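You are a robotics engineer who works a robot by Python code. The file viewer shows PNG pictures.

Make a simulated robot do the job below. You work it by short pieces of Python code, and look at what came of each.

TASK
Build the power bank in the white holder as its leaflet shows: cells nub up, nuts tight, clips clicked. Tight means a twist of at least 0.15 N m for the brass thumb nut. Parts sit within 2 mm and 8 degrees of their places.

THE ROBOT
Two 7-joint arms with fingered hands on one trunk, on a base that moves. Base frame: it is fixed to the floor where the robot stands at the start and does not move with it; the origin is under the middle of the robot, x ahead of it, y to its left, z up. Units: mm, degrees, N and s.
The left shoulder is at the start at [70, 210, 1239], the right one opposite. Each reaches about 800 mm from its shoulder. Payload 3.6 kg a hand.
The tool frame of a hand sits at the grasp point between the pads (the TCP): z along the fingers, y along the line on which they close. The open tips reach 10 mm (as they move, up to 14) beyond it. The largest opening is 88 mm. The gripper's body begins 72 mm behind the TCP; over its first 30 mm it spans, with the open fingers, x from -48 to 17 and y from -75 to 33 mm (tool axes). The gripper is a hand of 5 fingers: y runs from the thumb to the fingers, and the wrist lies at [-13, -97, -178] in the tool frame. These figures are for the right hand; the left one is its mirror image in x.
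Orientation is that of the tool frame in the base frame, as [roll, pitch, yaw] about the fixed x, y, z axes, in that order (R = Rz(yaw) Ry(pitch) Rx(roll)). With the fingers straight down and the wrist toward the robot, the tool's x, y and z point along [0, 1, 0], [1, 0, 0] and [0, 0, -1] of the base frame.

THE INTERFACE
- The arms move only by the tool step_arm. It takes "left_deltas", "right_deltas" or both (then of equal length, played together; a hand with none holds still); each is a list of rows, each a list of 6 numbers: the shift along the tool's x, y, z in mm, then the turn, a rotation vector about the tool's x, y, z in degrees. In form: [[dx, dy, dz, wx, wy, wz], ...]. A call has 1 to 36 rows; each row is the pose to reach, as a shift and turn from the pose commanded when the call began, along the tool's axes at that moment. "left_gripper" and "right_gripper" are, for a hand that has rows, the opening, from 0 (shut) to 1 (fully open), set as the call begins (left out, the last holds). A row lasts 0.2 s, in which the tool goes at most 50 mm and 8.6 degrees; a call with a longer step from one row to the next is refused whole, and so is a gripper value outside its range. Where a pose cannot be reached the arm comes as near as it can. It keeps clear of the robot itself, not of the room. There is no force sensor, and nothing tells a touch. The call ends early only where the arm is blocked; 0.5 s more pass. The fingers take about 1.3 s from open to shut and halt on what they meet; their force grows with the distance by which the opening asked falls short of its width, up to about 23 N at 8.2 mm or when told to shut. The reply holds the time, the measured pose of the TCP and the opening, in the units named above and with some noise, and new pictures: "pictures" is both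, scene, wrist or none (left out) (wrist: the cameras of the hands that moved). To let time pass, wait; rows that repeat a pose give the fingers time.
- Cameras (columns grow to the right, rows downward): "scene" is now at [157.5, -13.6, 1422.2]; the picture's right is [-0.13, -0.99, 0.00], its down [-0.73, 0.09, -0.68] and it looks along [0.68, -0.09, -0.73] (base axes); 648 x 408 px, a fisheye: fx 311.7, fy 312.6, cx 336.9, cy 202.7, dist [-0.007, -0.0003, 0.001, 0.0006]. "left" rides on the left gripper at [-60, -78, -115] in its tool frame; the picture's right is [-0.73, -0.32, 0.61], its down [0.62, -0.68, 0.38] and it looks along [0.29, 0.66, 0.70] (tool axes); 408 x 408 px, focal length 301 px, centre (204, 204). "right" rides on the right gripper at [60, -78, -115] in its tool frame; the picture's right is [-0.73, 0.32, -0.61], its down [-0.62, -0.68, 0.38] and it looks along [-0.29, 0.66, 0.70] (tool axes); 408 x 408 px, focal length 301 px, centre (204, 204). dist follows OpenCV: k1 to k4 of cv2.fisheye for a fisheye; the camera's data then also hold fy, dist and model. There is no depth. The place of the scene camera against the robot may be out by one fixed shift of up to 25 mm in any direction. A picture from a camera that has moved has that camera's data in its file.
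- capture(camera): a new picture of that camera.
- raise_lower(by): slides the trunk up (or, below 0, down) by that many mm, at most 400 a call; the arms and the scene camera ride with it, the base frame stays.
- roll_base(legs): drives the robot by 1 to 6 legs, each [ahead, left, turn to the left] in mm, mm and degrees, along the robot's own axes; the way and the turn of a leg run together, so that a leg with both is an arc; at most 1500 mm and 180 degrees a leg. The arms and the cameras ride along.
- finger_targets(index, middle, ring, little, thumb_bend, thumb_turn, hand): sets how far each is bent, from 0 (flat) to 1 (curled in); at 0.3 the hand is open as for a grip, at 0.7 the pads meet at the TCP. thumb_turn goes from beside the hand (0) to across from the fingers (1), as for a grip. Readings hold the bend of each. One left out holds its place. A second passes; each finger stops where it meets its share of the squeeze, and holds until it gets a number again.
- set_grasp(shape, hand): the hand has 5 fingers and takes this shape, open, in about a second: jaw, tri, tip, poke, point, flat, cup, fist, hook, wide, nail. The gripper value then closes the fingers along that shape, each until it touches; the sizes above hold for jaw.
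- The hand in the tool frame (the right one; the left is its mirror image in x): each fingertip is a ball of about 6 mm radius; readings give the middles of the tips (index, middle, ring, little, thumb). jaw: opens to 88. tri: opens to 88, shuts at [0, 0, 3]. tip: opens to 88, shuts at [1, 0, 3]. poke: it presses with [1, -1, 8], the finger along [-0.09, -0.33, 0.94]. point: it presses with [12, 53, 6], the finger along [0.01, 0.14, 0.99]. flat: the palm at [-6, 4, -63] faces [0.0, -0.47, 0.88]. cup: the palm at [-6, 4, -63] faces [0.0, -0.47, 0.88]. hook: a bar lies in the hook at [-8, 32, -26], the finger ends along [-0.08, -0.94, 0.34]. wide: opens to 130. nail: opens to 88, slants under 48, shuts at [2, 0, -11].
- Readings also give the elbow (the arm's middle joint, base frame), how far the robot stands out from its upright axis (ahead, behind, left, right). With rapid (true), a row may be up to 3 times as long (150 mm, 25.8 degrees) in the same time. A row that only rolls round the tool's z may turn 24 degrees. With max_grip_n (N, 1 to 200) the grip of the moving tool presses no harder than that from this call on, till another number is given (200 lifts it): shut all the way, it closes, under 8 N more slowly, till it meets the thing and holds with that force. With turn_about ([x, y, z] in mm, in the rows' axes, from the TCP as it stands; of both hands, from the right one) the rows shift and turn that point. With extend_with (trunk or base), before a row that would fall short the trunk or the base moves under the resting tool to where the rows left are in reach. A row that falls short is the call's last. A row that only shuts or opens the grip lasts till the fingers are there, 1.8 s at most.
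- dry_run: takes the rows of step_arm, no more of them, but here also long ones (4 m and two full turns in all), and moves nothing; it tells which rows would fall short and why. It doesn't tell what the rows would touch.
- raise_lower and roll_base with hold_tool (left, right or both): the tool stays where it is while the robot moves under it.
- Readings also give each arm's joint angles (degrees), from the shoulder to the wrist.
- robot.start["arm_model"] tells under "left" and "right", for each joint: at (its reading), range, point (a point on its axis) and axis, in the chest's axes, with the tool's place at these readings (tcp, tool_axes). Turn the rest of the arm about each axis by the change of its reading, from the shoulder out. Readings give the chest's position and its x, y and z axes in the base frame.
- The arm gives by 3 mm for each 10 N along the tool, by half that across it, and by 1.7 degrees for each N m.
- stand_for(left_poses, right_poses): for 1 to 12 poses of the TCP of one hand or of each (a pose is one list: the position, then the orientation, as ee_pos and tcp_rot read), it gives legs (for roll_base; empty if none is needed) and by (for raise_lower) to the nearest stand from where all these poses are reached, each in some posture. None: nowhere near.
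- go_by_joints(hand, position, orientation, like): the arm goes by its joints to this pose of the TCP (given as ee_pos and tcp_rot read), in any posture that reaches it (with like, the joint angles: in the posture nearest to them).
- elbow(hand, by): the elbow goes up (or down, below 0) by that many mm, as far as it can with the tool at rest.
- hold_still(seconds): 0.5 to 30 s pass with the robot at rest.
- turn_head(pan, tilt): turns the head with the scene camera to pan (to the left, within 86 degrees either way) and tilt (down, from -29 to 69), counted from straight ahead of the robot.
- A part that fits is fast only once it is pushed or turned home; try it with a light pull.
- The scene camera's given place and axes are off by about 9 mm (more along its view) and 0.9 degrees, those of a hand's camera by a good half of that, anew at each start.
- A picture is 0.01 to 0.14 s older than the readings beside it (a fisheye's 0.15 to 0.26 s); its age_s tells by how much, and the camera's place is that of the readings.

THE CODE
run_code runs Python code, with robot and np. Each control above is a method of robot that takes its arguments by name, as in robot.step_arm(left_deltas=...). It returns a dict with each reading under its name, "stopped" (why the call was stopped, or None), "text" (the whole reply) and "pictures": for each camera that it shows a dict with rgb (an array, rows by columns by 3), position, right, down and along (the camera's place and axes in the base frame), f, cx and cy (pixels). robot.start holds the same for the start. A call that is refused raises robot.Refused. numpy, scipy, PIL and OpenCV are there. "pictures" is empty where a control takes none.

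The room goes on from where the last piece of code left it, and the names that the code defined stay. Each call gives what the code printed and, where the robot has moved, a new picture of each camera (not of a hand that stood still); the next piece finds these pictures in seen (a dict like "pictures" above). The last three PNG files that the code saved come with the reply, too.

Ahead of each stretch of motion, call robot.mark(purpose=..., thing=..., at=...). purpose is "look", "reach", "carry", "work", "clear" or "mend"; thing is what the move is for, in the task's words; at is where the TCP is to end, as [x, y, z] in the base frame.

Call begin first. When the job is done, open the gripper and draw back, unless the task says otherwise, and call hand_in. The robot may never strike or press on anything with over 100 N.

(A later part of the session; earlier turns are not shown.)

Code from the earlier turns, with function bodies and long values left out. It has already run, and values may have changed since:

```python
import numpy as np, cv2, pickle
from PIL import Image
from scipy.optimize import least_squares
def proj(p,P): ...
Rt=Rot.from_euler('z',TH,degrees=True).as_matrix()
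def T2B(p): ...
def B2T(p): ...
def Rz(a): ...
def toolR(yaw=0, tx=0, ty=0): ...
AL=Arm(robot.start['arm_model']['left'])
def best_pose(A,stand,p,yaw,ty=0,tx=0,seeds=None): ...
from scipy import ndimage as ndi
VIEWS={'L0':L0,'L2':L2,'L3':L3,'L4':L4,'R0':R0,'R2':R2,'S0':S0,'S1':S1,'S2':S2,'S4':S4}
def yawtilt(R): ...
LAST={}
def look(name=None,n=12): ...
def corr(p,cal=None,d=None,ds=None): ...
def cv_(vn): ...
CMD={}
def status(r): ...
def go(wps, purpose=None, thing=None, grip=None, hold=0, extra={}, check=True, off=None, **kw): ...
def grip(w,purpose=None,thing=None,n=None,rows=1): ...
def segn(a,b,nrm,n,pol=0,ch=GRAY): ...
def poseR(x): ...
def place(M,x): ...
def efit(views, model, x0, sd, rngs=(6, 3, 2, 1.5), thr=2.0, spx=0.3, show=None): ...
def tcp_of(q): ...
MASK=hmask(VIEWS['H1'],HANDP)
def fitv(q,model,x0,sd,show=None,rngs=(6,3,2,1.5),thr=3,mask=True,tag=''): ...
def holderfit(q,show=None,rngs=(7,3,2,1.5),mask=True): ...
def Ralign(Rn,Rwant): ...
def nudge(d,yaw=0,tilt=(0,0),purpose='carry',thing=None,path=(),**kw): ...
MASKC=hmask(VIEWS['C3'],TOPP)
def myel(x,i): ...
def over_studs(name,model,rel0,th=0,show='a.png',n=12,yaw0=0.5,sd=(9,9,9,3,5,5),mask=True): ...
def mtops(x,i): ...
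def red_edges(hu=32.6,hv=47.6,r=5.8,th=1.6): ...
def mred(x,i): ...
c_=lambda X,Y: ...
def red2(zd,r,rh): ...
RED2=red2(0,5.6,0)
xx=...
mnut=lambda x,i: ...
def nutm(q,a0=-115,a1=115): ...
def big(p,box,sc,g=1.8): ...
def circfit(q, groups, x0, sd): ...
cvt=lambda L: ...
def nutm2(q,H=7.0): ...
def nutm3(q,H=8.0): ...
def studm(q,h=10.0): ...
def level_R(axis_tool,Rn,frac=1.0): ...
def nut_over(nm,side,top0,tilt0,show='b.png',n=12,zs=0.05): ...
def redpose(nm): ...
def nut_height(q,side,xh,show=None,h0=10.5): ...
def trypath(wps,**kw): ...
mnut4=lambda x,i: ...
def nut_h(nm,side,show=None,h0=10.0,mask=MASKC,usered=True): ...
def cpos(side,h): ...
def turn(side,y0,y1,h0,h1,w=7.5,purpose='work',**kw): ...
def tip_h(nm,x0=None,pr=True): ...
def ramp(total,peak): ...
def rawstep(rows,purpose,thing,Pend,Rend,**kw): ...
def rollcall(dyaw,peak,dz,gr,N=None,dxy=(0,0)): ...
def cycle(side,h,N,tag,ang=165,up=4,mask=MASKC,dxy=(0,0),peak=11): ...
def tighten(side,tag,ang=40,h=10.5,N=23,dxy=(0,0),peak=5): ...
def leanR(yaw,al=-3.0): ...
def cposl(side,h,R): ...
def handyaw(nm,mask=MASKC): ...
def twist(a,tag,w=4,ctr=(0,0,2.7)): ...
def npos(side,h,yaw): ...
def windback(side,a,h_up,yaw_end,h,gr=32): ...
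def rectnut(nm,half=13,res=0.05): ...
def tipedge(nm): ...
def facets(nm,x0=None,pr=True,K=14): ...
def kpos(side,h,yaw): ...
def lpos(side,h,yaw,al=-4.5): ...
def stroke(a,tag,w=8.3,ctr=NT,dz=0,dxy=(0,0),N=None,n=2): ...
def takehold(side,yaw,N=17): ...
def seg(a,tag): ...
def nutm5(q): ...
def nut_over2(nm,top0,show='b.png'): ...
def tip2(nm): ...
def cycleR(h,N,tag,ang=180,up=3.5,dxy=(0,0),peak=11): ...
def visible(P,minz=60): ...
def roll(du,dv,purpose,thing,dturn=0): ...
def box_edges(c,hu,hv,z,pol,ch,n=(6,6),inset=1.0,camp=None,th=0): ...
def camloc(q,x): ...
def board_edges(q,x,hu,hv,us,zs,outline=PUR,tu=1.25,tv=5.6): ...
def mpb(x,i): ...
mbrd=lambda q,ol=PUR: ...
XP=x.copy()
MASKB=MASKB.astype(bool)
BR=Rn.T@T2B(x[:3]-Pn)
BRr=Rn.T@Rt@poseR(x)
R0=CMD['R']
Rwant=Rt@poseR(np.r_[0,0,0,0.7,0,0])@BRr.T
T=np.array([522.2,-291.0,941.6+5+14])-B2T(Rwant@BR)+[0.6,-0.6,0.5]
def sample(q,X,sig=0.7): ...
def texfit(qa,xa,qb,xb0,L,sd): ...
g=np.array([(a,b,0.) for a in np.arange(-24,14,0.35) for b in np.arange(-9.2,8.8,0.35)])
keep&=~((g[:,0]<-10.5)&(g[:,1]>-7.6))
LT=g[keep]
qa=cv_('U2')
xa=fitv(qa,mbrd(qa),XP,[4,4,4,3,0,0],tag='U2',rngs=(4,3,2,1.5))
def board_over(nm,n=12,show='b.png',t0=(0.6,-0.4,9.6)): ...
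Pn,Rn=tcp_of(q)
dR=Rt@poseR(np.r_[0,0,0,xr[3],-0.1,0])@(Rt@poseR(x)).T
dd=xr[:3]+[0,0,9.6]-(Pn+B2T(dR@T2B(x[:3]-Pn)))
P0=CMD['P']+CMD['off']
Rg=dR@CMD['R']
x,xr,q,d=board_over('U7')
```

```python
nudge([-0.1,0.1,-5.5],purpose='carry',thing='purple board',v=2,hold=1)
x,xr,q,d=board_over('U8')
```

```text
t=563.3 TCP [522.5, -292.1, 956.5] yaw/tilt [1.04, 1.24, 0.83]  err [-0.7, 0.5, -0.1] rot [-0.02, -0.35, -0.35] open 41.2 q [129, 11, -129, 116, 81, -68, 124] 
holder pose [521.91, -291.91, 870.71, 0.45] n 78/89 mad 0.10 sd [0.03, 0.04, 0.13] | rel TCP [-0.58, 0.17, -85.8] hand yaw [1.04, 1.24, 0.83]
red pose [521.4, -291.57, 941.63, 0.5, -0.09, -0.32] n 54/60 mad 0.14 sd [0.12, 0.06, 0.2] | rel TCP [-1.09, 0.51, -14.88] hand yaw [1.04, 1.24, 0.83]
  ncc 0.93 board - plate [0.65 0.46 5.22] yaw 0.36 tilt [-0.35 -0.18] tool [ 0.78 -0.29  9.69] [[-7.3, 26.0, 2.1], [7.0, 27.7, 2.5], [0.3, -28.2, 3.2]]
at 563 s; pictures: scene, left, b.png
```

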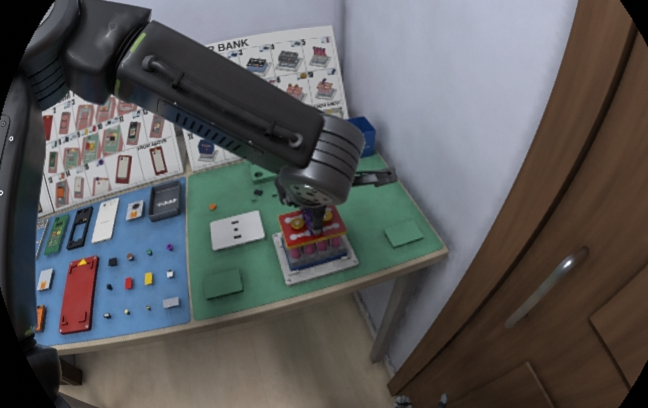

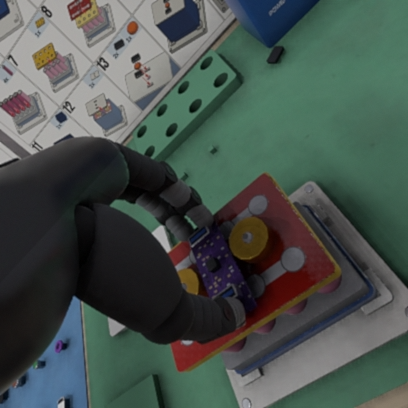

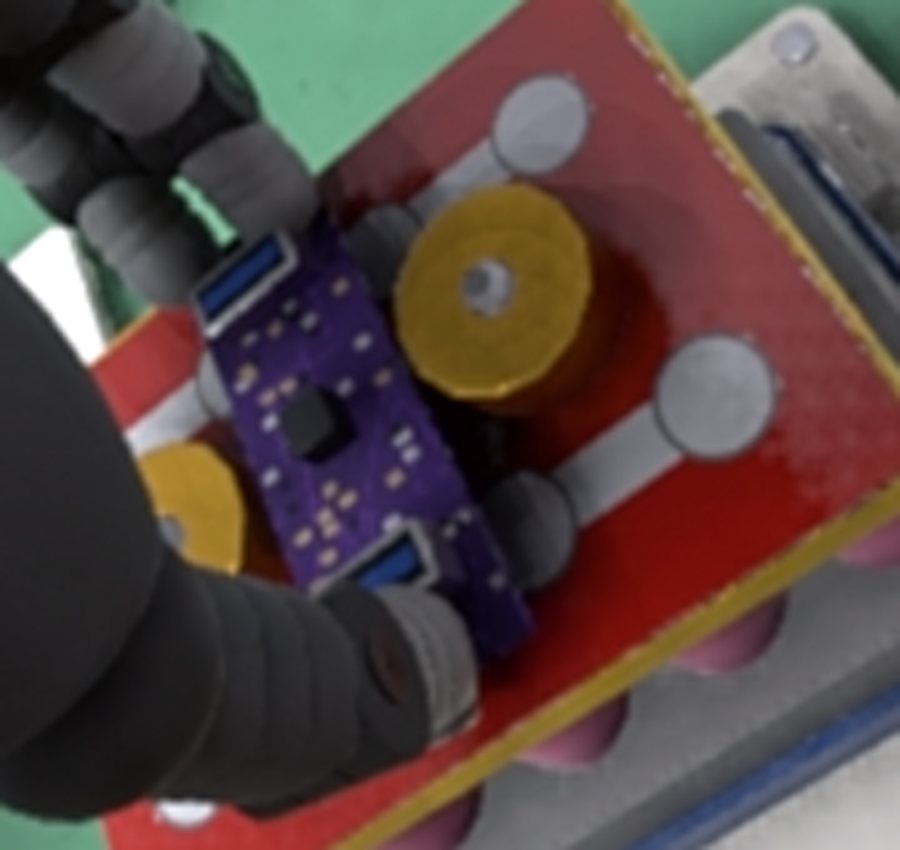

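```python
nudge([-0.2,-0.1,-4.5],purpose='work',thing='purple board',v=2,hold=1)
x,xr,q,d=board_over('U9',8,'a.png',t0=(0.7,-0.4,9.2))
nudge([0,0,8.2],purpose='work',thing='purple board',v=3,hold=0)
x,xr,q,d=board_over('U10',8,t0=(0.7,-0.4,9.8))
```

```text
t=564.4 TCP [522.5, -292.2, 956.0] yaw/tilt [1.2, 1.09, 0.41]  err [-0.4, 0.5, 3.9] rot [-0.16, -0.78, -0.2] open 41.1 q [128, 11, -129, 116, 81, -68, 125] 
holder pose [522.31, -291.82, 870.65, 0.47] n 79/89 mad 0.09 sd [0.03, 0.03, 0.13] | rel TCP [-0.23, 0.35, -85.36] hand yaw [1.2, 1.09, 0.41]
red pose [521.76, -291.4, 941.4, 0.59, -0.12, -0.34] n 55/60 mad 0.13 sd [0.12, 0.06, 0.19] | rel TCP [-0.78, 0.77, -14.61] hand yaw [1.2, 1.09, 0.41]
  ncc 0.94 board - plate [0.63 0.45 5.34] yaw 0.22 tilt [-0.37 -0.19] tool [ 1.05 -0.05  9.29] [[-7.3, 26.0, 2.1], [7.6, 27.8, 2.5], [0.5, -27.3, 1.5]]
t=565.5 TCP [522.9, -291.3, 956.7] yaw/tilt [0.99, 1.31, 1.02]  err [-0.0, 1.4, -3.6] rot [0.04, -0.16, -0.4] open 41.0 q [129, 12, -128, 116, 81, -69, 124] 
holder pose [522.51, -291.14, 870.86, 0.48] n 77/92 mad 0.09 sd [0.03, 0.03, 0.12] | rel TCP [-0.4, 0.19, -85.86] hand yaw [0.99, 1.31, 1.02]
red pose [522.23, -290.8, 941.66, 0.56, -0.1, -0.31] n 54/60 mad 0.12 sd [0.11, 0.06, 0.19] | rel TCP [-0.69, 0.53, -15.06] hand yaw [0.99, 1.31, 1.02]
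  ncc 0.93 board - plate [0.65 0.52 5.22] yaw 0.41 tilt [-0.15 -0.  ] tool [0.83 0.15 9.86] [[-7.3, 26.0, 2.1], [7.6, 27.8, 2.5], [-0.3, -26.6, 3.4]]
at 565 s; pictures: scene, a.png, b.png
```

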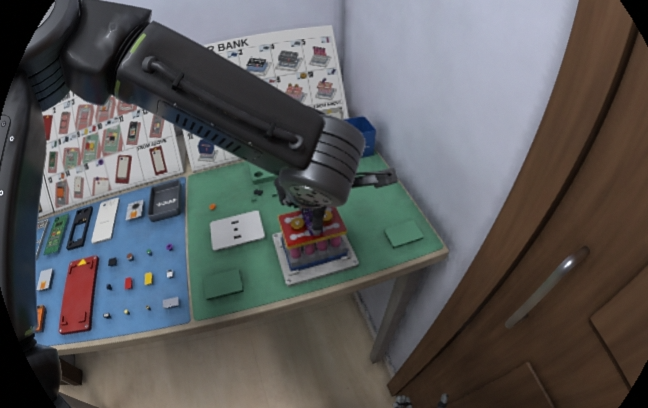

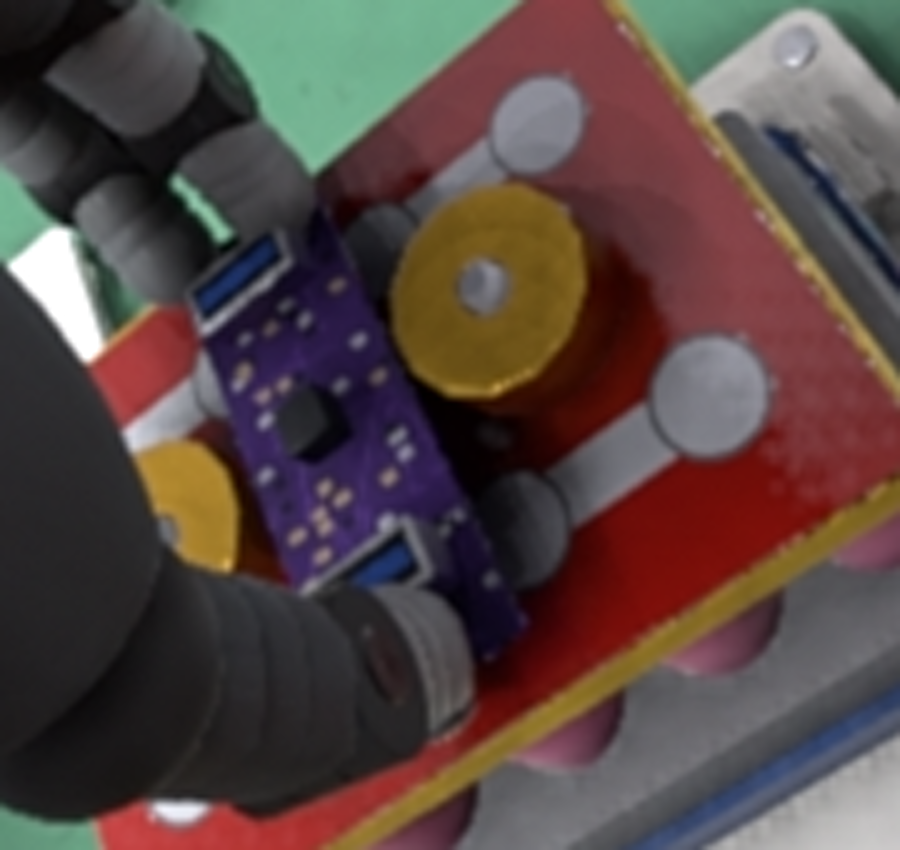

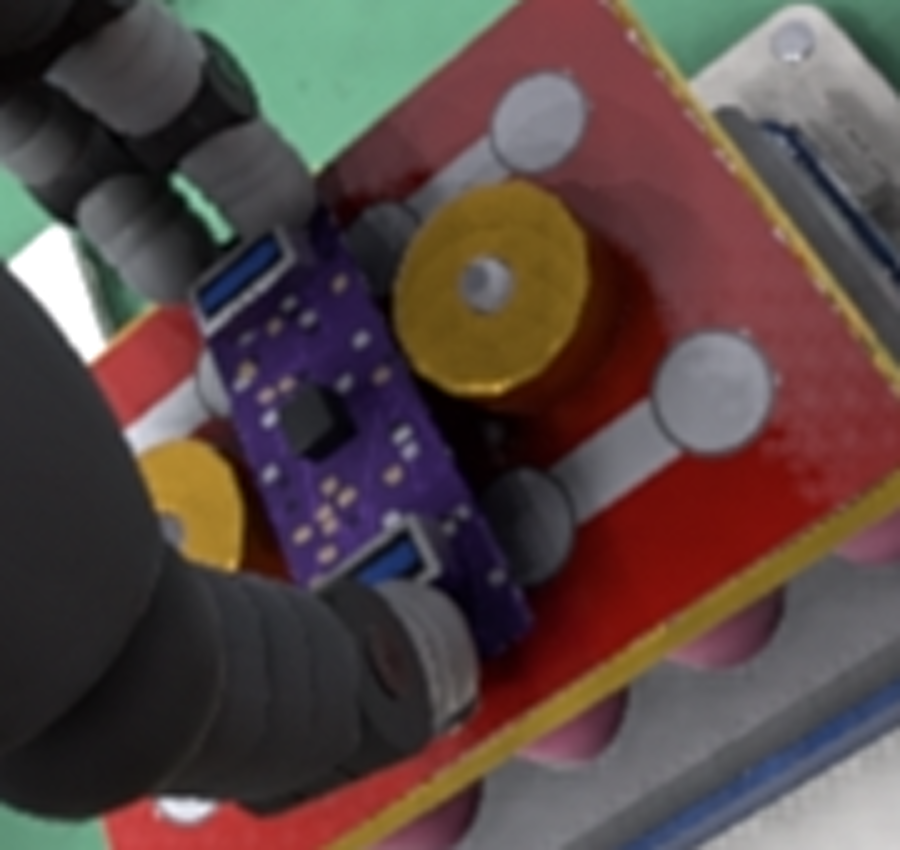

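```python
P0=CMD['P']+CMD['off']; R0=CMD['R']
go([(P0+[0,0,-1.5],R0,0.5),(P0+[0,0,6],R0,3),(P0+[8,-8,45],toolR(0,0,-3),14)],'clear','purple board',grip=80)
p=look('U11',12); q=corr(p); xh=holderfit(q); xr=fitv(q,lambda x,i:place(RED2,x),np.r_[xh[:3]+[-.4,0.3,70.8],0.73,-0.1,-0.3],[1,1,.5,1,.1,.1],tag='red')
x,cc=texfit(qa,xa,q,np.r_[xr[:3]+[0.3,0.3,5.5],0.8,0,0],LT,[2,2,2,3,2,2]); print(cc,(x[:3]-xr[:3]).round(2),x[3:].round(2), 'red-holder',(xr[:4]-xh[:4]).round(2))
Image.fromarray(big(q,(150,180,400,400),4,1.5)).save('a.png')
PL={'slv':([783,-452,930],0,-7),'slv_a':([783,-452,965],0,-7),'slv_b':([740,-430,1000],0,-7),'slv_pl':([522,-283,1030],0,-7),'slv_pl2':([522,-283,950],0,-7),'lid':([611,-162,878],0,0),'lidhi':([600,-180,930],0,0),'lidpl':([522,-291,975],0,0),'btn':([693,-118,858],-45,0),'c1':([699,-220,858],-45,0),'c2':([727,-408,858],-60,0),'cpl':([503,-291,955],0,0)}
for su,sv,dz in ((118,-165,0),(135,-165,0),(150,-165,0),(135,-165,25),(150,-160,25),(135,-165,-30)):
    print(su,sv,dz,{k:round(float(best_pose(AL,(su,sv,23,1129+dz),np.array(p_,float),y,t)[0])) for k,(p_,y,t) in PL.items()})
```

```text
t=568.6 TCP [530.8, -299.3, 1002.3] yaw/tilt [-0.1, -3.19, -0.04]  err [-0.1, 1.4, -3.1] rot [-0.19, -0.04, -0.1] open 79.0 q [133, 16, -126, 116, 83, -67, 120] 
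holder pose [523.23, -291.34, 870.33, 0.47] n 61/86 mad 0.13 sd [0.05, 0.04, 0.22] | rel TCP [-7.62, 7.94, -131.96] hand yaw [-0.1, -3.19, -0.04]
red pose [522.51, -290.96, 941.9, 0.68, -0.1, -0.34] n 58/64 mad 0.09 sd [0.11, 0.06, 0.25] | rel TCP [-8.34, 8.32, -60.38] hand yaw [-0.1, -3.19, -0.04]
0.9262546973546555 [0.76 0.56 4.33] [ 0.91 -0.72 -0.61] red-holder [-0.72  0.38 71.57  0.21]
118 -165 0 {'slv': 13, 'slv_a': 13, 'slv_b': 20, 'slv_pl': 15, 'slv_pl2': 13, 'lid': 8, 'lidhi': 10, 'lidpl': 17, 'btn': 33, 'c1': 36, 'c2': 39, 'cpl': 16}
135 -165 0 {'slv': 17, 'slv_a': 17, 'slv_b': 20, 'slv_pl': 13, 'slv_pl2': 11, 'lid': 7, 'lidhi': 9, 'lidpl': 17, 'btn': 29, 'c1': 35, 'c2': 40, 'cpl': 15}
150 -165 0 {'slv': 18, 'slv_a': 18, 'slv_b': 20, 'slv_pl': 11, 'slv_pl2': 9, 'lid': 6, 'lidhi': 6, 'lidpl': 15, 'btn': 25, 'c1': 33, 'c2': 41, 'cpl': 13}
135 -165 25 {'slv': 17, 'slv_a': 17, 'slv_b': 21, 'slv_pl': 12, 'slv_pl2': 11, 'lid': 7, 'lidhi': 9, 'lidpl': 16, 'btn': 30, 'c1': 36, 'c2': 40, 'cpl': 15}
150 -160 25 {'slv': 18, 'slv_a': 17, 'slv_b': 21, 'slv_pl': 11, 'slv_pl2': 10, 'lid': 5, 'lidhi': 8, 'lidpl': 16, 'btn': 27, 'c1': 35, 'c2': 40, 'cpl': 14}
135 -165 -30 {'slv': 17, 'slv_a': 16, 'slv_b': 19, 'slv_pl': 15, 'slv_pl2': 11, 'lid': 8, 'lidhi': 9, 'lidpl': 17, 'btn': 27, 'c1': 33, 'c2': 39, 'cpl': 15}
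at 569 s; pictures: scene, left, a.png
```

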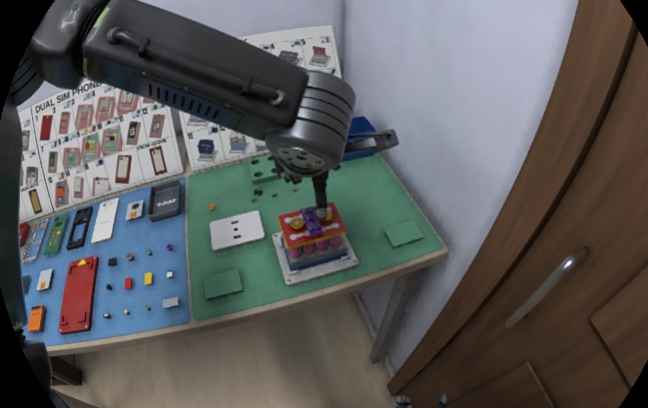

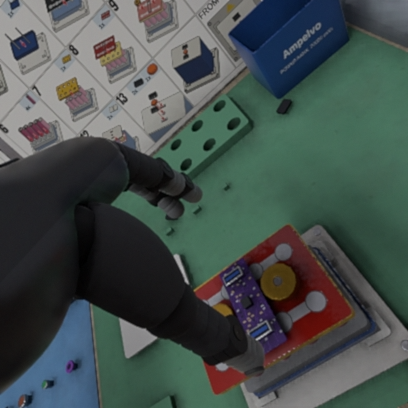

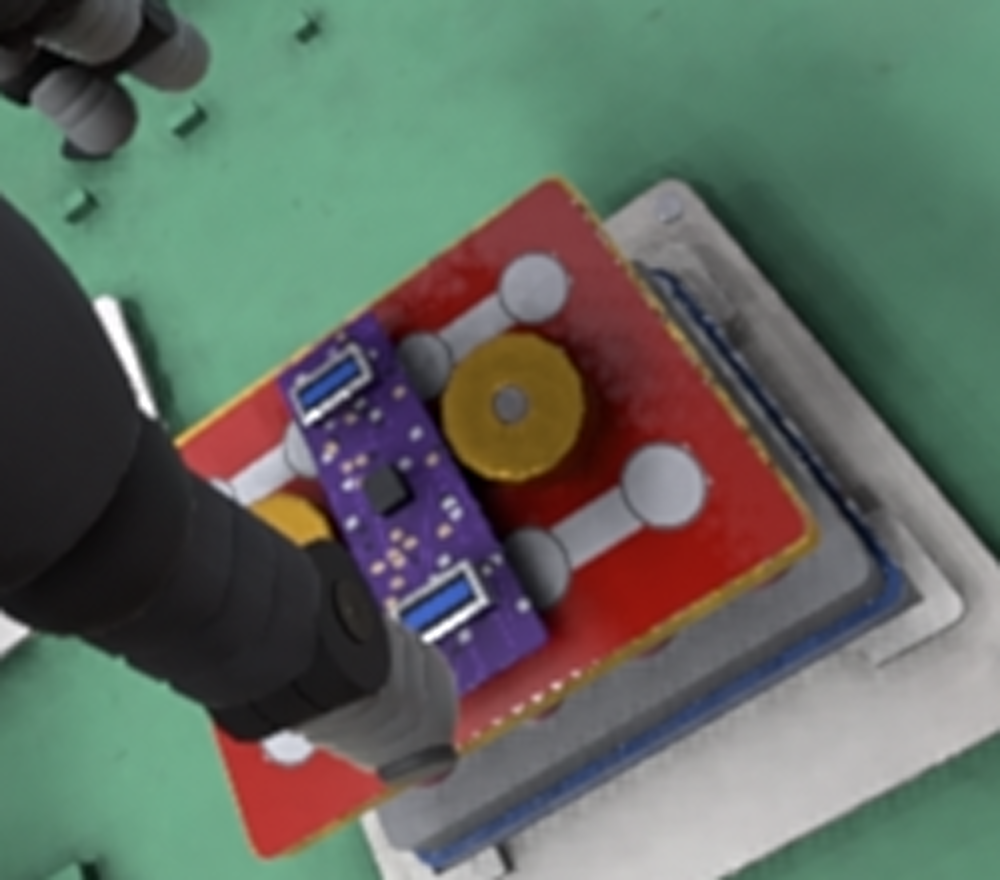

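```python
r=robot.set_grasp(shape='jaw',hand='left'); status(r)
r=roll(59,-12.5,'reach','blue sleeve')
p=look('V0',12); q=corr(p)
print(visible([783,-460,920])[:14])
Image.fromarray(big(q,(0,0,408,408),2,1.3)).save('a.png')
```

```text
t=569.5 TCP [530.9, -299.3, 1002.2] yaw/tilt [-0.07, -3.21, -0.03]  err [-0.0, 1.4, -3.2] rot [-0.21, -0.03, -0.07] open 81.5 q [133, 16, -126, 116, 83, -67, 120] 
[59.21398830513014, 11.443495488700655, 0.0] None [177.6, -118.8, -4.6] [174.4, -118.6, 1129.7]
t=571.4 TCP [589.0, -311.1, 1001.9] yaw/tilt [-0.05, -3.17, 0.03]  err [-6.0, 4.0, -3.4] rot [-0.17, 0.03, -0.35] open 84.9 q [133, 16, -126, 116, 83, -67, 120] 
[(185, 'Pc7', [260.0, 87.0]), (185, 'Qc7', [261.0, 84.0]), (223, 'Qc6', [214.0, 62.0]), (224, 'Pc6', [216.0, 67.0]), (225, 'Pc3', [169.0, 134.0]), (225, 'Qc3', [168.0, 134.0]), (231, 'L12', [112.0, 46.0]), (253, 'Pc5', [195.0, 47.0]), (253, 'Qc5', [194.0, 46.0]), (259, 'Qc2', [124.0, 139.0]), (262, 'Pc2', [129.0, 144.0]), (269, 'Qc1', [168.0, 70.0]), (270, 'Pc1', [168.0, 70.0]), (291, 'L11', [181.0, 117.0])]
at 571 s; pictures: scene, right, left, a.png
```

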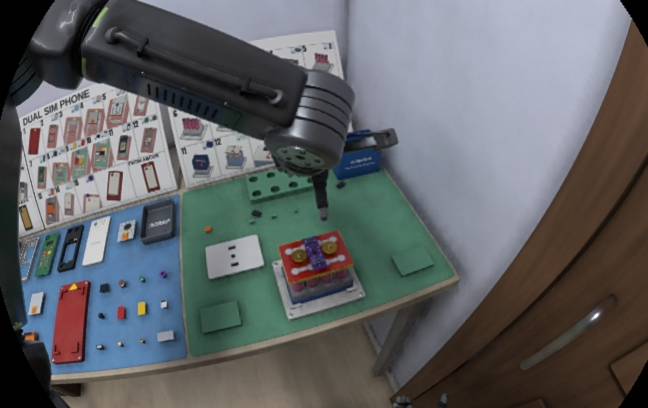

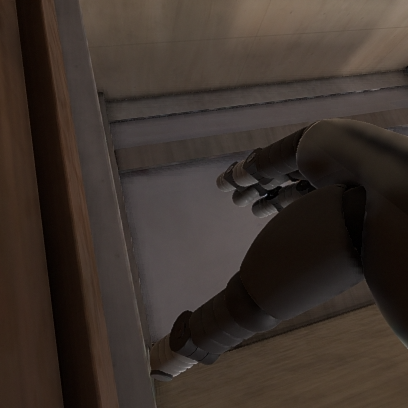

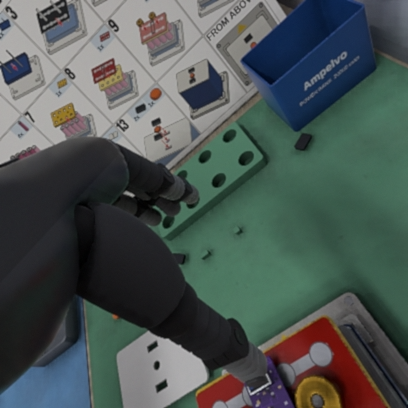

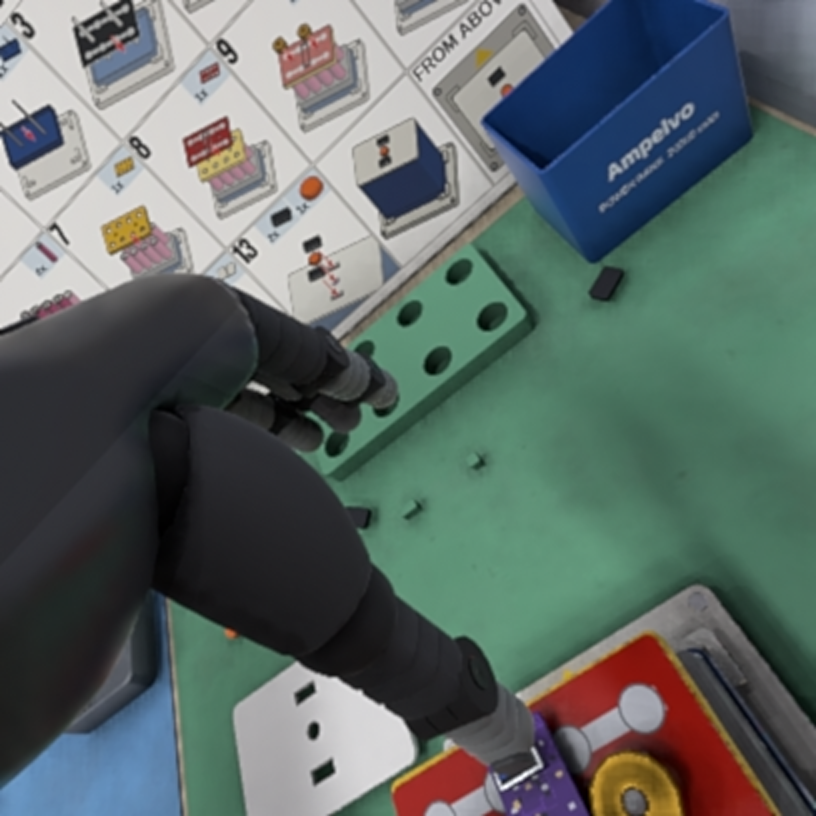

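```python
Pn,Rn=tcp_of(q); CMD['P']=Pn-np.array([-0.6,1.3,-3.2]); CMD['R']=Rz(-0.28)@CMD['R']
BLU=(-.5,-.4,.9)
def sleeve_edges(q,x,hu,hv,H,cr=3.0,t=1.8,parts='tbvi'):
    c=camloc(q,x); o=[]; su=np.sign(c[0]); sv=np.sign(c[1]); eu=abs(c[0])>hu; ev=abs(c[1])>hv
    if 't' in parts:   # far top edges against the background
        for s in (1,-1):
            if not(eu and s==su): o.append(segn((s*hu,-hv+cr+1,0),(s*hu,hv-cr-1,0),(s,0,0),24,-1,BLU))
            if not(ev and s==sv): o.append(segn((-hu+cr+1,s*hv,0),(hu-cr-1,s*hv,0),(0,s,0),16,-1,BLU))
    if 'i' in parts:   # near rim against the dark inside
        if eu: o.append(segn((su*(hu-t),-hv+cr+3,0),(su*(hu-t),hv-cr-3,0),(su,0,0),24,1,(0,.4,.6)))
        if ev: o.append(segn((-hu+cr+3,sv*(hv-t),0),(hu-cr-3,sv*(hv-t),0),(0,sv,0),16,1,(0,.4,.6)))
    if 'b' in parts:
        if eu: o.append(segn((su*hu,-hv+cr+1,-H),(su*hu,hv-cr-1,-H),(su,0,0),24,-1,BLU))
        if ev: o.append(segn((-hu+cr+1,sv*hv,-H),(hu-cr-1,sv*hv,-H),(0,sv,0),16,-1,BLU))
    if 'v' in parts:
        cs=np.array([(a*(hu-cr),b*(hv-cr)) for a in (1,-1) for b in (1,-1)]); dd=cs-c[:2]; m=-c[:2]/np.linalg.norm(c[:2]); an=np.arctan2(np.cross(m,dd),dd@m)
        for i,s in ((an.argmax(),1),(an.argmin(),-1)):
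            d=dd[i]/np.linalg.norm(dd[i]); nn=np.array([-d[1],d[0],0])*s; o.append(segn(np.r_[cs[i],-H+2]+cr*nn,np.r_[cs[i],-2]+cr*nn,nn,14,-1,BLU))
    return np.vstack(o)
names=('V0','U11','L11','R14','N35'); vs=[dict(cv_(n_),mask=MASK|MASKC) for n_ in names]
def mslv(x,i):
    xx=np.r_[x[:4],0,0]; xx[:3]+=np.r_[0,0,0,x[8:]][3*i:3*i+3]; xx[2]=xx[2]+x[6]; return place(sleeve_edges(vs[i],xx,x[4],x[5],x[6],t=x[7]),xx)
x,info=efit(vs,mslv,np.r_[783.5,-460,862.3,0,36,51,78,1.8,np.zeros(12)],np.r_[5,5,0.6,3,2,2,6,.5,np.ones(12)*1.0],rngs=(8,5,3,2,1.5),thr=3,show='a.png'); print(x.round(2),info['inl'],info['n'],info['mad'])
```

```text
[ 780.96 -457.36  862.5     0.59   34.86   49.97   71.26    1.72    1.48   -0.81    1.27   -0.39   -2.92    1.47    0.03   -0.73    0.28    1.7    -1.69
    0.32] 521 534 0.13
at 571 s; pictures: a.png
```

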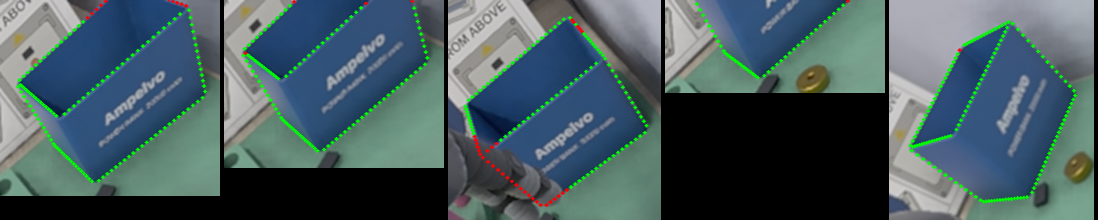

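```python
SV=dict(hu=35.3,hv=50.4,H=72.0,t=1.75); XS=np.r_[781,-457.4,934.3,0.6,0,0]
Rs=toolR(0.6,0,-5); T=XS[:3]+[0,7,30]
go([(np.array([690,-390,995.]),toolR(0.3,0,-4.5),40),(T+[-12,5,8],Rs,18),(T,Rs,6)],'reach','blue sleeve',grip=88,v=40,hold=1)
p=look('V1',12); q=corr(p); MASKJ=MASK
mslv1=lambda q,parts='tbvi':(lambda x,i:place(sleeve_edges(q,x,parts=parts,**SV),x))
x=fitv(q,mslv1(q),XS,[5,5,5,3,0,0],show='b.png',tag='sleeve',rngs=(8,5,3,2,1.5))
Image.fromarray(big(q,(0,0,408,408),2,1.3)).save('a.png')
```

```text
t=574.8 TCP [781.6, -452.4, 963.4] yaw/tilt [0.36, -5.08, 0.12]  err [0.1, -1.2, -2.9] rot [-0.08, 0.12, -0.24] open 84.9 q [96, -7, -107, 35, 75, -67, 74] 
sleeve pose [782.18, -460.29, 935.06, 0.39, 0.0, 0.0] n 75/80 mad 0.14 sd [0.06, 0.04, 0.13] | rel TCP [0.57, -7.86, -28.31] hand yaw [0.36, -5.08, 0.12]
at 575 s; pictures: scene, left, b.png, a.png
```

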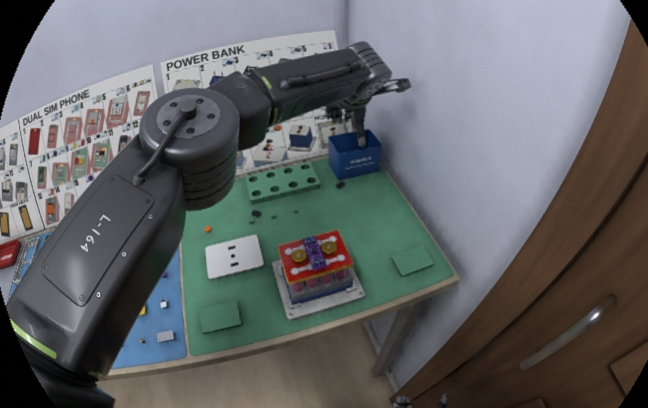

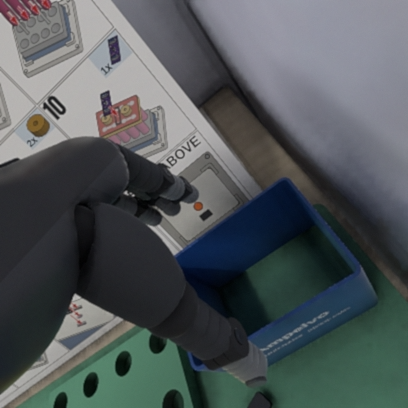

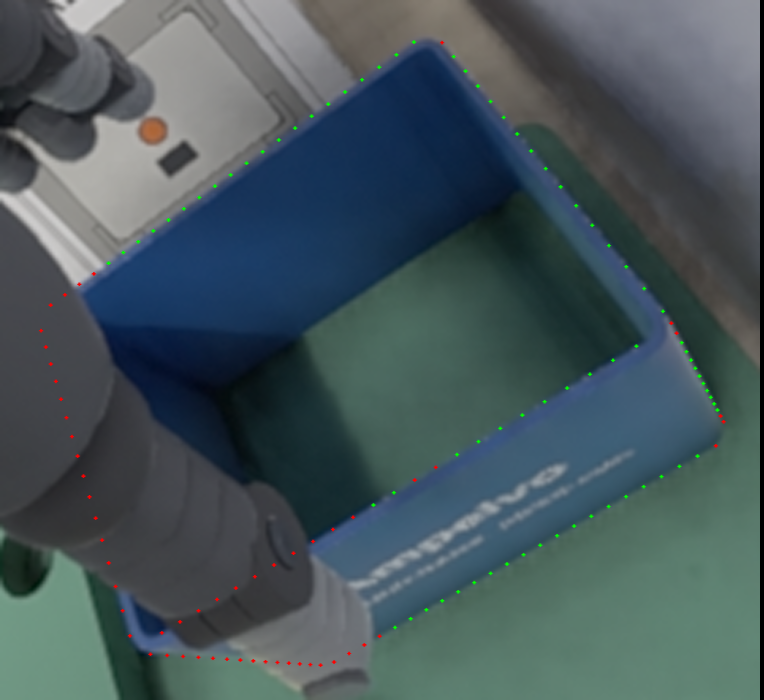

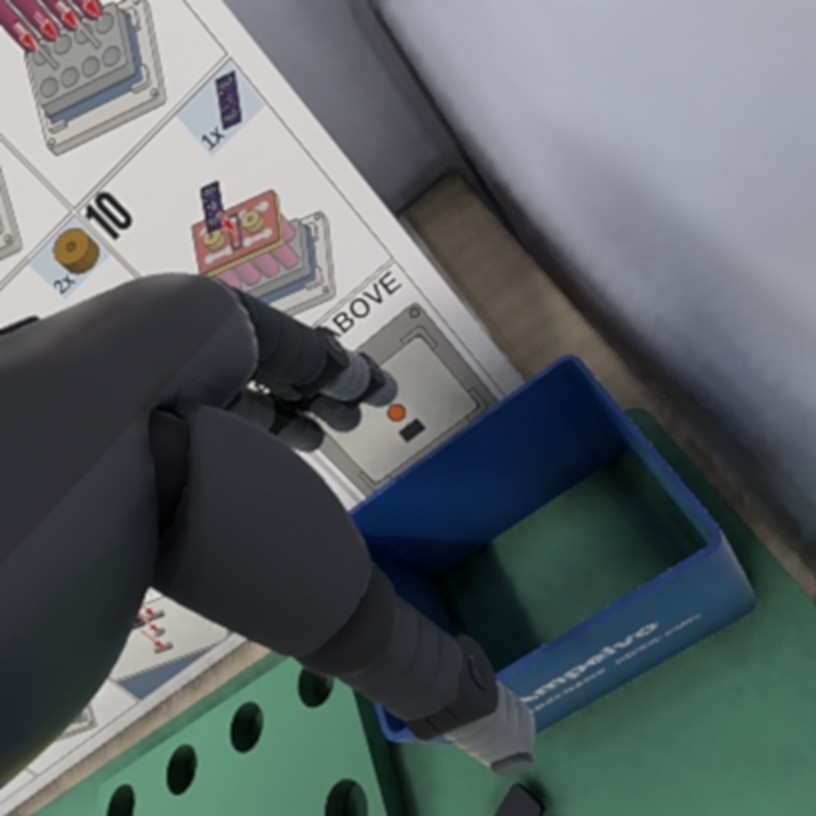

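```python
XS=x.copy(); Pn,Rn=tcp_of(q); d=x[:3]+[0.3,7.5,-15]-Pn; P0=CMD['P']+CMD['off']; Rg=Ralign(Rn,toolR(x[3],0,-5))
go([(P0+d*[1,1,0.4],Rg),(P0+d,Rg,5)],'reach','blue sleeve',v=12)
grip(0,'reach','blue sleeve',14); print(LAST['r']['left_fingertips'])
p=look('V2',10); q=corr(p); x=fitv(q,mslv1(q),XS,[5,5,5,3,2,2],show='b.png',tag='sleeve',rngs=(6,3,2,1.5),mask=MASK|MASKB)
Image.fromarray(big(q,(0,0,408,408),2,1.3)).save('a.png')
```

```text
t=577.1 TCP [782.4, -453.9, 921.8] yaw/tilt [0.38, -5.04, 0.04]  err [0.0, -2.3, -1.2] rot [-0.13, 0.17, -0.25] open 86.3 q [89, -7, -97, 33, 62, -67, 74] 
t=578.6 TCP [782.3, -453.9, 921.8] yaw/tilt [0.35, -5.01, 0.08]  err [-0.1, -2.3, -1.2] rot [-0.09, 0.2, -0.28] open 70.0 q [89, -7, -97, 33, 62, -67, 74] 
   tips [-5.6, 41.3, 3.8] [-0.7, -39.6, 3.1] bend [0.37, 0.4, 0.41, 0.4, 0.39, 0.98]
[[-5.6, 41.3, 3.8], [9.2, 39.2, 2.7], [22.6, 38.4, -0.6], [35.7, 39.5, -11.3], [-0.7, -39.6, 3.1]]
sleeve pose [781.23, -461.42, 934.51, 2.63, 0.04, -0.1] n 64/74 mad 0.18 sd [0.06, 0.04, 0.09] | rel TCP [-1.03, -7.56, 12.72] hand yaw [0.35, -5.01, 0.08]
at 579 s; pictures: scene, left, b.png, a.png
```

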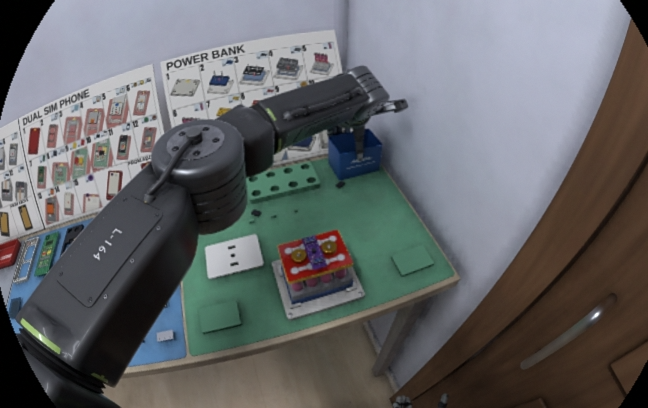

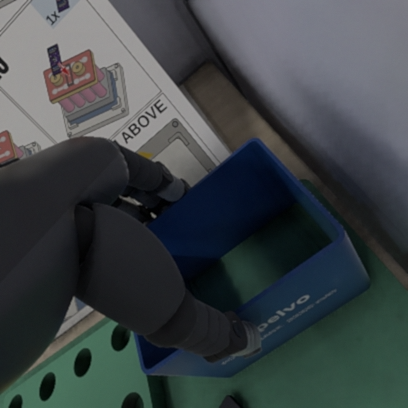

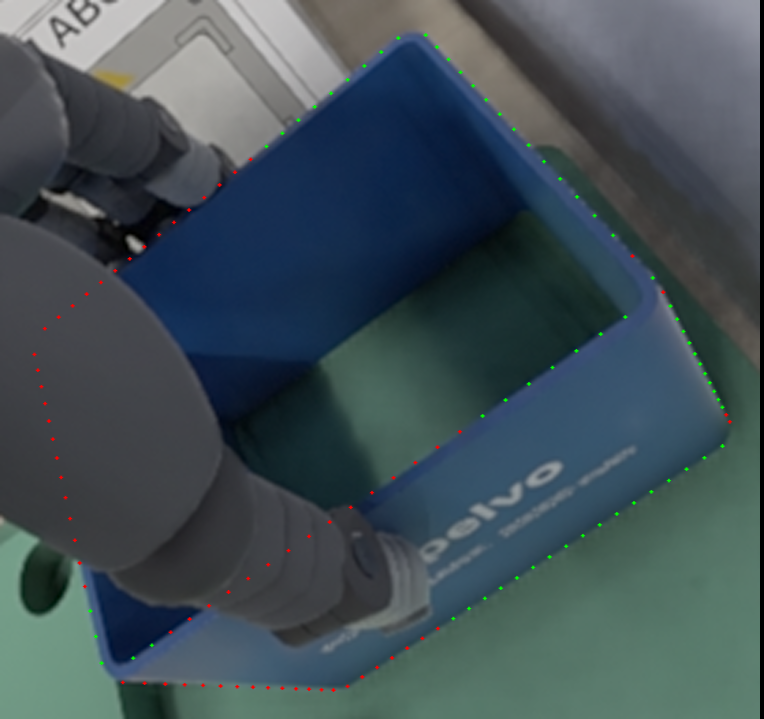

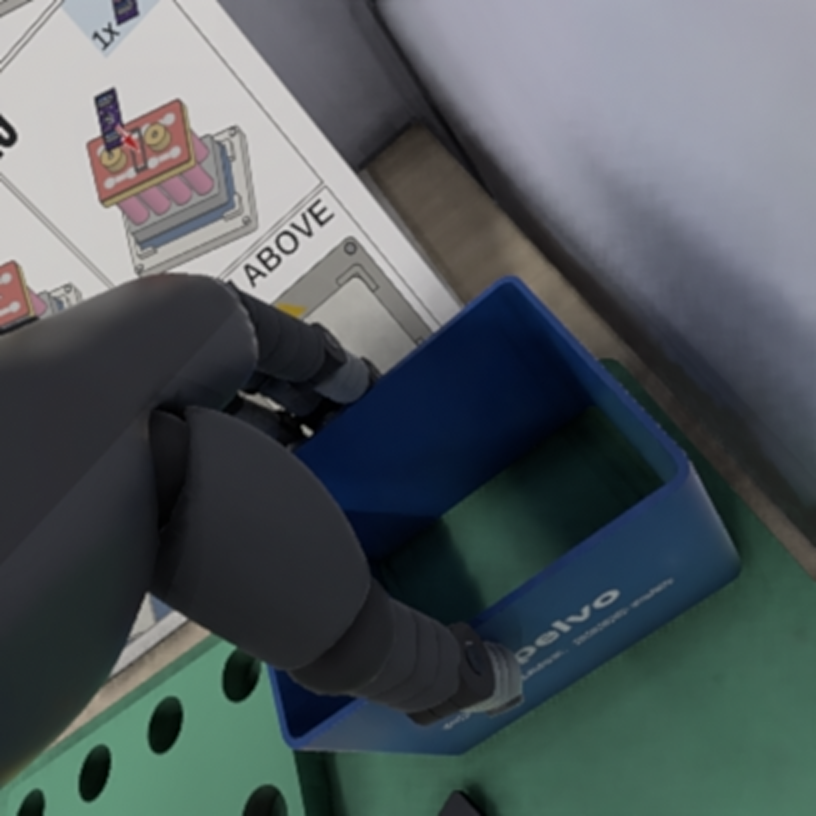

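```python
nudge([-2,2,30],purpose='carry',thing='blue sleeve',v=10,path=[(0,0,8)])
p=look('V3',10); q=corr(p); Pn,Rn=tcp_of(q); MS=MASK|MASKB
x=fitv(q,mslv1(q),np.r_[Pn+[-1,-7.5,12.7],2.6,0,0],[5,5,5,3,3,3],show='b.png',tag='sleeve',rngs=(8,5,3,2,1.5),mask=MS); print(LAST['r']['left_fingertips'])
SR=Rn.T@T2B(x[:3]-Pn); SRr=Rn.T@Rt@poseR(x)
```

```text
t=580.1 TCP [779.8, -450.6, 951.3] yaw/tilt [0.41, -5.17, 0.11]  err [-0.6, -1.0, -1.7] rot [-0.25, 0.23, -0.22] open 68.6 q [92, -5, -95, 37, 62, -70, 74] 
sleeve pose [778.66, -457.86, 964.29, 2.36, -0.96, 0.04] n 61/71 mad 0.13 sd [0.07, 0.03, 0.09] | rel TCP [-1.15, -7.26, 12.98] hand yaw [0.41, -5.17, 0.11]
[[-5.6, 41.3, 3.8], [9.2, 39.2, 2.7], [22.6, 38.4, -0.6], [35.7, 39.5, -11.3], [-0.7, -39.6, 3.1]]
at 580 s; pictures: scene, left, b.png
```

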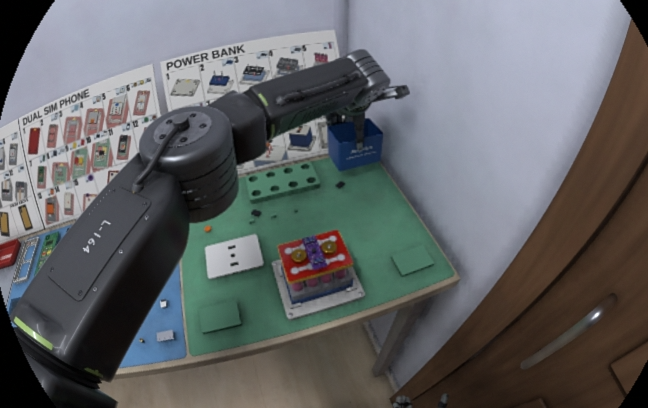

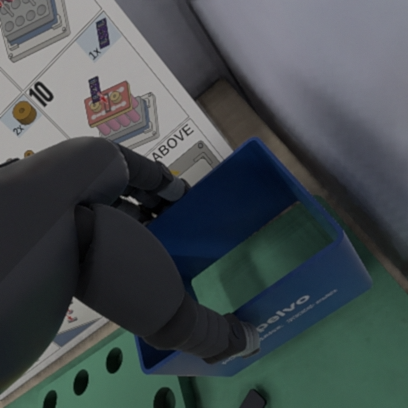

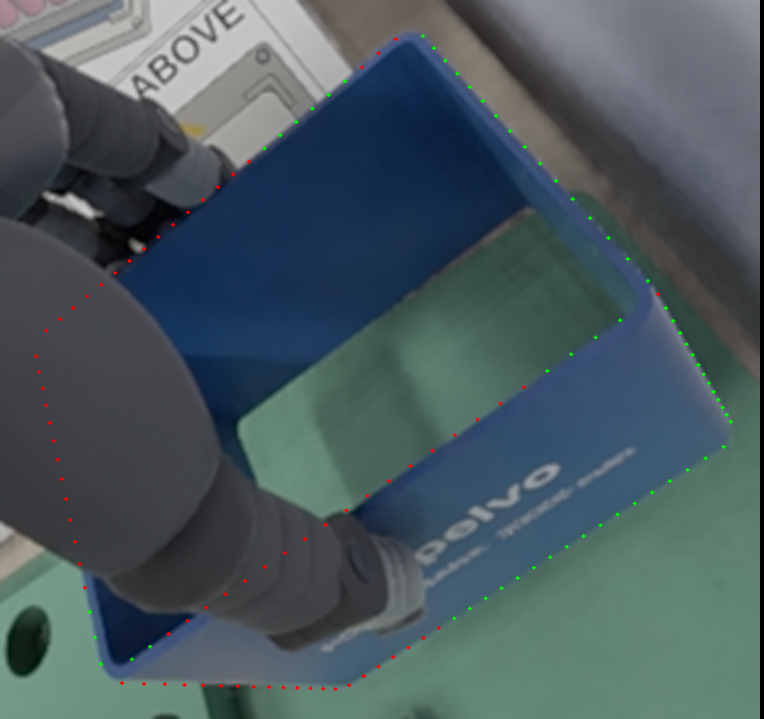

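```python
MS=np.zeros((408,408),np.uint8)
cv2.fillPoly(MS,[np.array([(0,160),(60,135),(115,134),(168,158),(193,180),(193,194),(172,210),(158,228),(188,292),(240,310),(264,330),(265,354),(240,364),(205,366),(165,349),(140,343),(75,305),(0,400)])],1); MS=MS.astype(bool)
def sleeve_edges2(q,x,hu,hv,H,t,cr=3.0,ch=BLU):
    c=camloc(q,x); o=[sleeve_edges(q,x,hu,hv,H,cr,t,'tbv')]; iu,iv=hu-t,hv-t
    E=np.vstack([segn((iu,-iv+3,-H),(iu,iv-3,-H),(-1,0,0),30,-1,ch),segn((-iu+3,iv,-H),(iu-3,iv,-H),(0,-1,0),20,-1,ch),segn((-iu+3,-iv,-H),(iu-3,-iv,-H),(0,1,0),20,-1,ch)])
    P=E[:,:3]; Q=P+(c-P)*(H/(c[2]+H)); o.append(E[(np.abs(Q[:,0])<iu-1.2)&(np.abs(Q[:,1])<iv-1.2)])
    E=segn((-iu,-iv+3,0),(-iu,iv-3,0),(1,0,0),30,-1,ch); P=E[:,:3]; Q=P+(P-c)*(H/c[2]); o.append(E[(np.abs(Q[:,0])<iu-2)&(np.abs(Q[:,1])<iv-2)])
    return np.vstack(o)
names=('V3','V2','V1','V0'); vs=[dict(cv_(n_),mask=MS if n_ in('V2','V3') else MASK) for n_ in names]
X0s=[x,np.r_[781.23,-461.42,934.51,2.63,0,0],XS,np.r_[781,-457.4,934.3,0.4,0,0]]
def mslv(x,i):
    xx=X0s[i]+x[4+6*i:10+6*i]; return place(sleeve_edges2(vs[i],X0s[i],*x[:4]) if i<3 else sleeve_edges(vs[i],xx,*x[:3],t=x[3]),xx)
xx,info=efit(vs,mslv,np.r_[35.3,50.4,72,1.75,np.zeros(24)],np.r_[2,2,3,.5,3,3,3,2,2,2,1.5,1.5,1,1,.2,.2,1,1,1,1,.1,.1,2,2,1.5,1,.1,.1],rngs=(3,2,1.5),thr=3,show='a.png'); print(xx.round(2),info['inl'],info['n'],info['mad'],info['sd'][:4])
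```

```text
Traceback (most recent call last):
  File "code214", line 13, in <module>
    xx,info=efit(vs,mslv,np.r_[35.3,50.4,72,1.75,np.zeros(24)],np.r_[2,2,3,.5,3,3,3,2,2,2,1.5,1.5,1,1,.2,.2,1,1,1,1,.1,.1,2,2,1.5,1,.1,.1],rngs=(3,2,1.5),thr=3,show='a.png'); print(xx.round(2),info['inl'],info['n'],info['mad'],info['sd'][:4])
            ~~~~^^^^^^^^^^^^^^^^^^^^^^^^^^^^^^^^^^^^^^^^^^^^^^^^^^^^^^^^^^^^^^^^^^^^^^^^^^^^^^^^^^^^^^^^^^^^^^^^^^^^^^^^^^^^^^^^^^^^^^^^^^^^^^^^^^^^^^^^^^^^^^^^^^^^^^^^^^^^^
ValueError: operands could not be broadcast together with shapes (178,2) (176,2)
at 580 s; pictures: none, as the robot has not moved
```

```python
def sleeve_edges2(q,x0,hu,hv,H,t,cr=3.0,ch=BLU):
    c=camloc(q,x0); o=[sleeve_edges(q,x0,hu,hv,H,cr,t,'tbv')]
    def inner(hu,hv,H,t):
        iu,iv=hu-t,hv-t
        return np.vstack([segn((iu,-iv+3,-H),(iu,iv-3,-H),(-1,0,0),30,-1,ch),segn((-iu+3,iv,-H),(iu-3,iv,-H),(0,-1,0),20,-1,ch),segn((-iu+3,-iv,-H),(iu-3,-iv,-H),(0,1,0),20,-1,ch)]),segn((-iu,-iv+3,0),(-iu,iv-3,0),(1,0,0),30,-1,ch)
    A,B=inner(hu,hv,H,t); A0,B0=inner(35.3,50.4,72,1.75)
    P=A0[:,:3]; Q=P+(c-P)*(72/(c[2]+72)); o.append(A[(np.abs(Q[:,0])<32.3)&(np.abs(Q[:,1])<47.4)])
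    P=B0[:,:3]; Q=P+(P-c)*(72/c[2]); o.append(B[(np.abs(Q[:,0])<31.5)&(np.abs(Q[:,1])<46.6)])
    return np.vstack(o)
xx,info=efit(vs,mslv,np.r_[35.3,50.4,72,1.75,np.zeros(24)],np.r_[2,2,3,.5,3,3,3,2,2,2,1.5,1.5,1,1,.2,.2,1,1,1,1,.1,.1,2,2,1.5,1,.1,.1],rngs=(3,2,1.5),thr=3,show='a.png'); print(xx.round(2),info['inl'],info['n'],info['mad'],info['sd'][:4])
```

```text
[35.55 49.47 70.35  1.76  0.03 -0.89  0.19 -0.07 -0.    0.12  0.07 -0.87  0.17  0.13  0.2   0.15  0.22 -0.95 -0.48  0.15  0.21  0.15 -0.8   0.7   0.21  0.31
  0.03  0.24] 480 490 0.15 [0.12 0.17 0.27 0.05]
at 580 s; pictures: a.png
```

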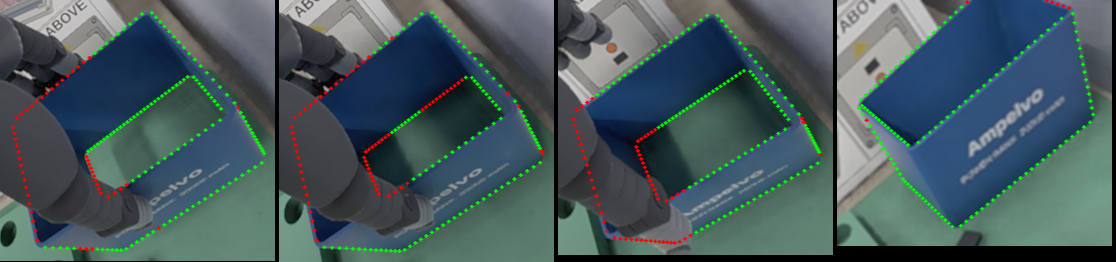

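```python
SV=dict(hu=35.5,hv=50.2,H=71.2,t=1.75)
def slvfit(q,x0,sd=(3,3,3,3,3,3),show=None,ch=BLU,rngs=(5,3,2,1.5)):
    return fitv(q,lambda x,i:place(sleeve_edges2(q,x0,ch=ch,**SV),x),x0,list(sd),show=show,tag='sleeve',rngs=rngs,mask=MS)
q=cv_('V3'); Pn,Rn=tcp_of(q); x=slvfit(q,X0s[0]); SR=Rn.T@T2B(x[:3]-Pn); SRr=Rn.T@Rt@poseR(x)
P0=CMD['P']+CMD['off']; R0=CMD['R']
Rwant=Rt@poseR(np.r_[0,0,0,0.65,0,0])@SRr.T; Rg=Rwant@Rn.T@R0; print(yawtilt(Rg))
T=np.array([521.8,-290.9,941.6+15+71.2])-B2T(Rwant@SR)+[0.3,-0.6,0.9]; print(T)
go([(P0+[-25,15,35],R0,30),(np.array([660,-370,1030.]),Rg,40),(np.array([560,-300,1038.]),Rg,30),(T+[2,-1,8],Rg,10),(T,Rg,4)],'carry','blue sleeve',v=35,hold=1)
p=look('V4',12); q=corr(p); Pn,Rn=tcp_of(q)
x=slvfit(q,np.r_[Pn+B2T(Rn@SR),0.65,0,0],show='b.png'); print((Rn.T@T2B(x[:3]-Pn)).round(2),SR.round(2))
Image.fromarray(big(q,(0,0,408,408),2.4,1.4)).save('a.png')
```

```text
sleeve pose [778.47, -457.99, 964.82, 2.32, -1.01, -0.12] n 113/132 mad 0.22 sd [0.05, 0.03, 0.1] | rel TCP [-1.35, -7.39, 13.51] hand yaw [0.41, -5.17, 0.11]
[-1.03759102 -3.91895592  0.0257192 ]
[ 523.62955412 -283.91521549 1015.31988291]
t=584.1 TCP [524.1, -283.6, 1014.7] yaw/tilt [-1.27, -4.29, -0.02]  err [-0.0, 1.1, -2.7] rot [-0.37, -0.04, -0.23] open 68.6 q [140, 17, -122, 131, 86, -69, 130] 
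sleeve pose [523.04, -291.39, 1027.84, 0.08, 0.83, 0.05] n 81/101 mad 0.27 sd [0.06, 0.04, 0.1] | rel TCP [-1.06, -7.78, 13.18] hand yaw [-1.27, -4.29, -0.02]
[ -8.77  -0.89 -12.56] [ -8.57  -1.42 -12.78]
at 584 s; pictures: scene, left, b.png, a.png
```

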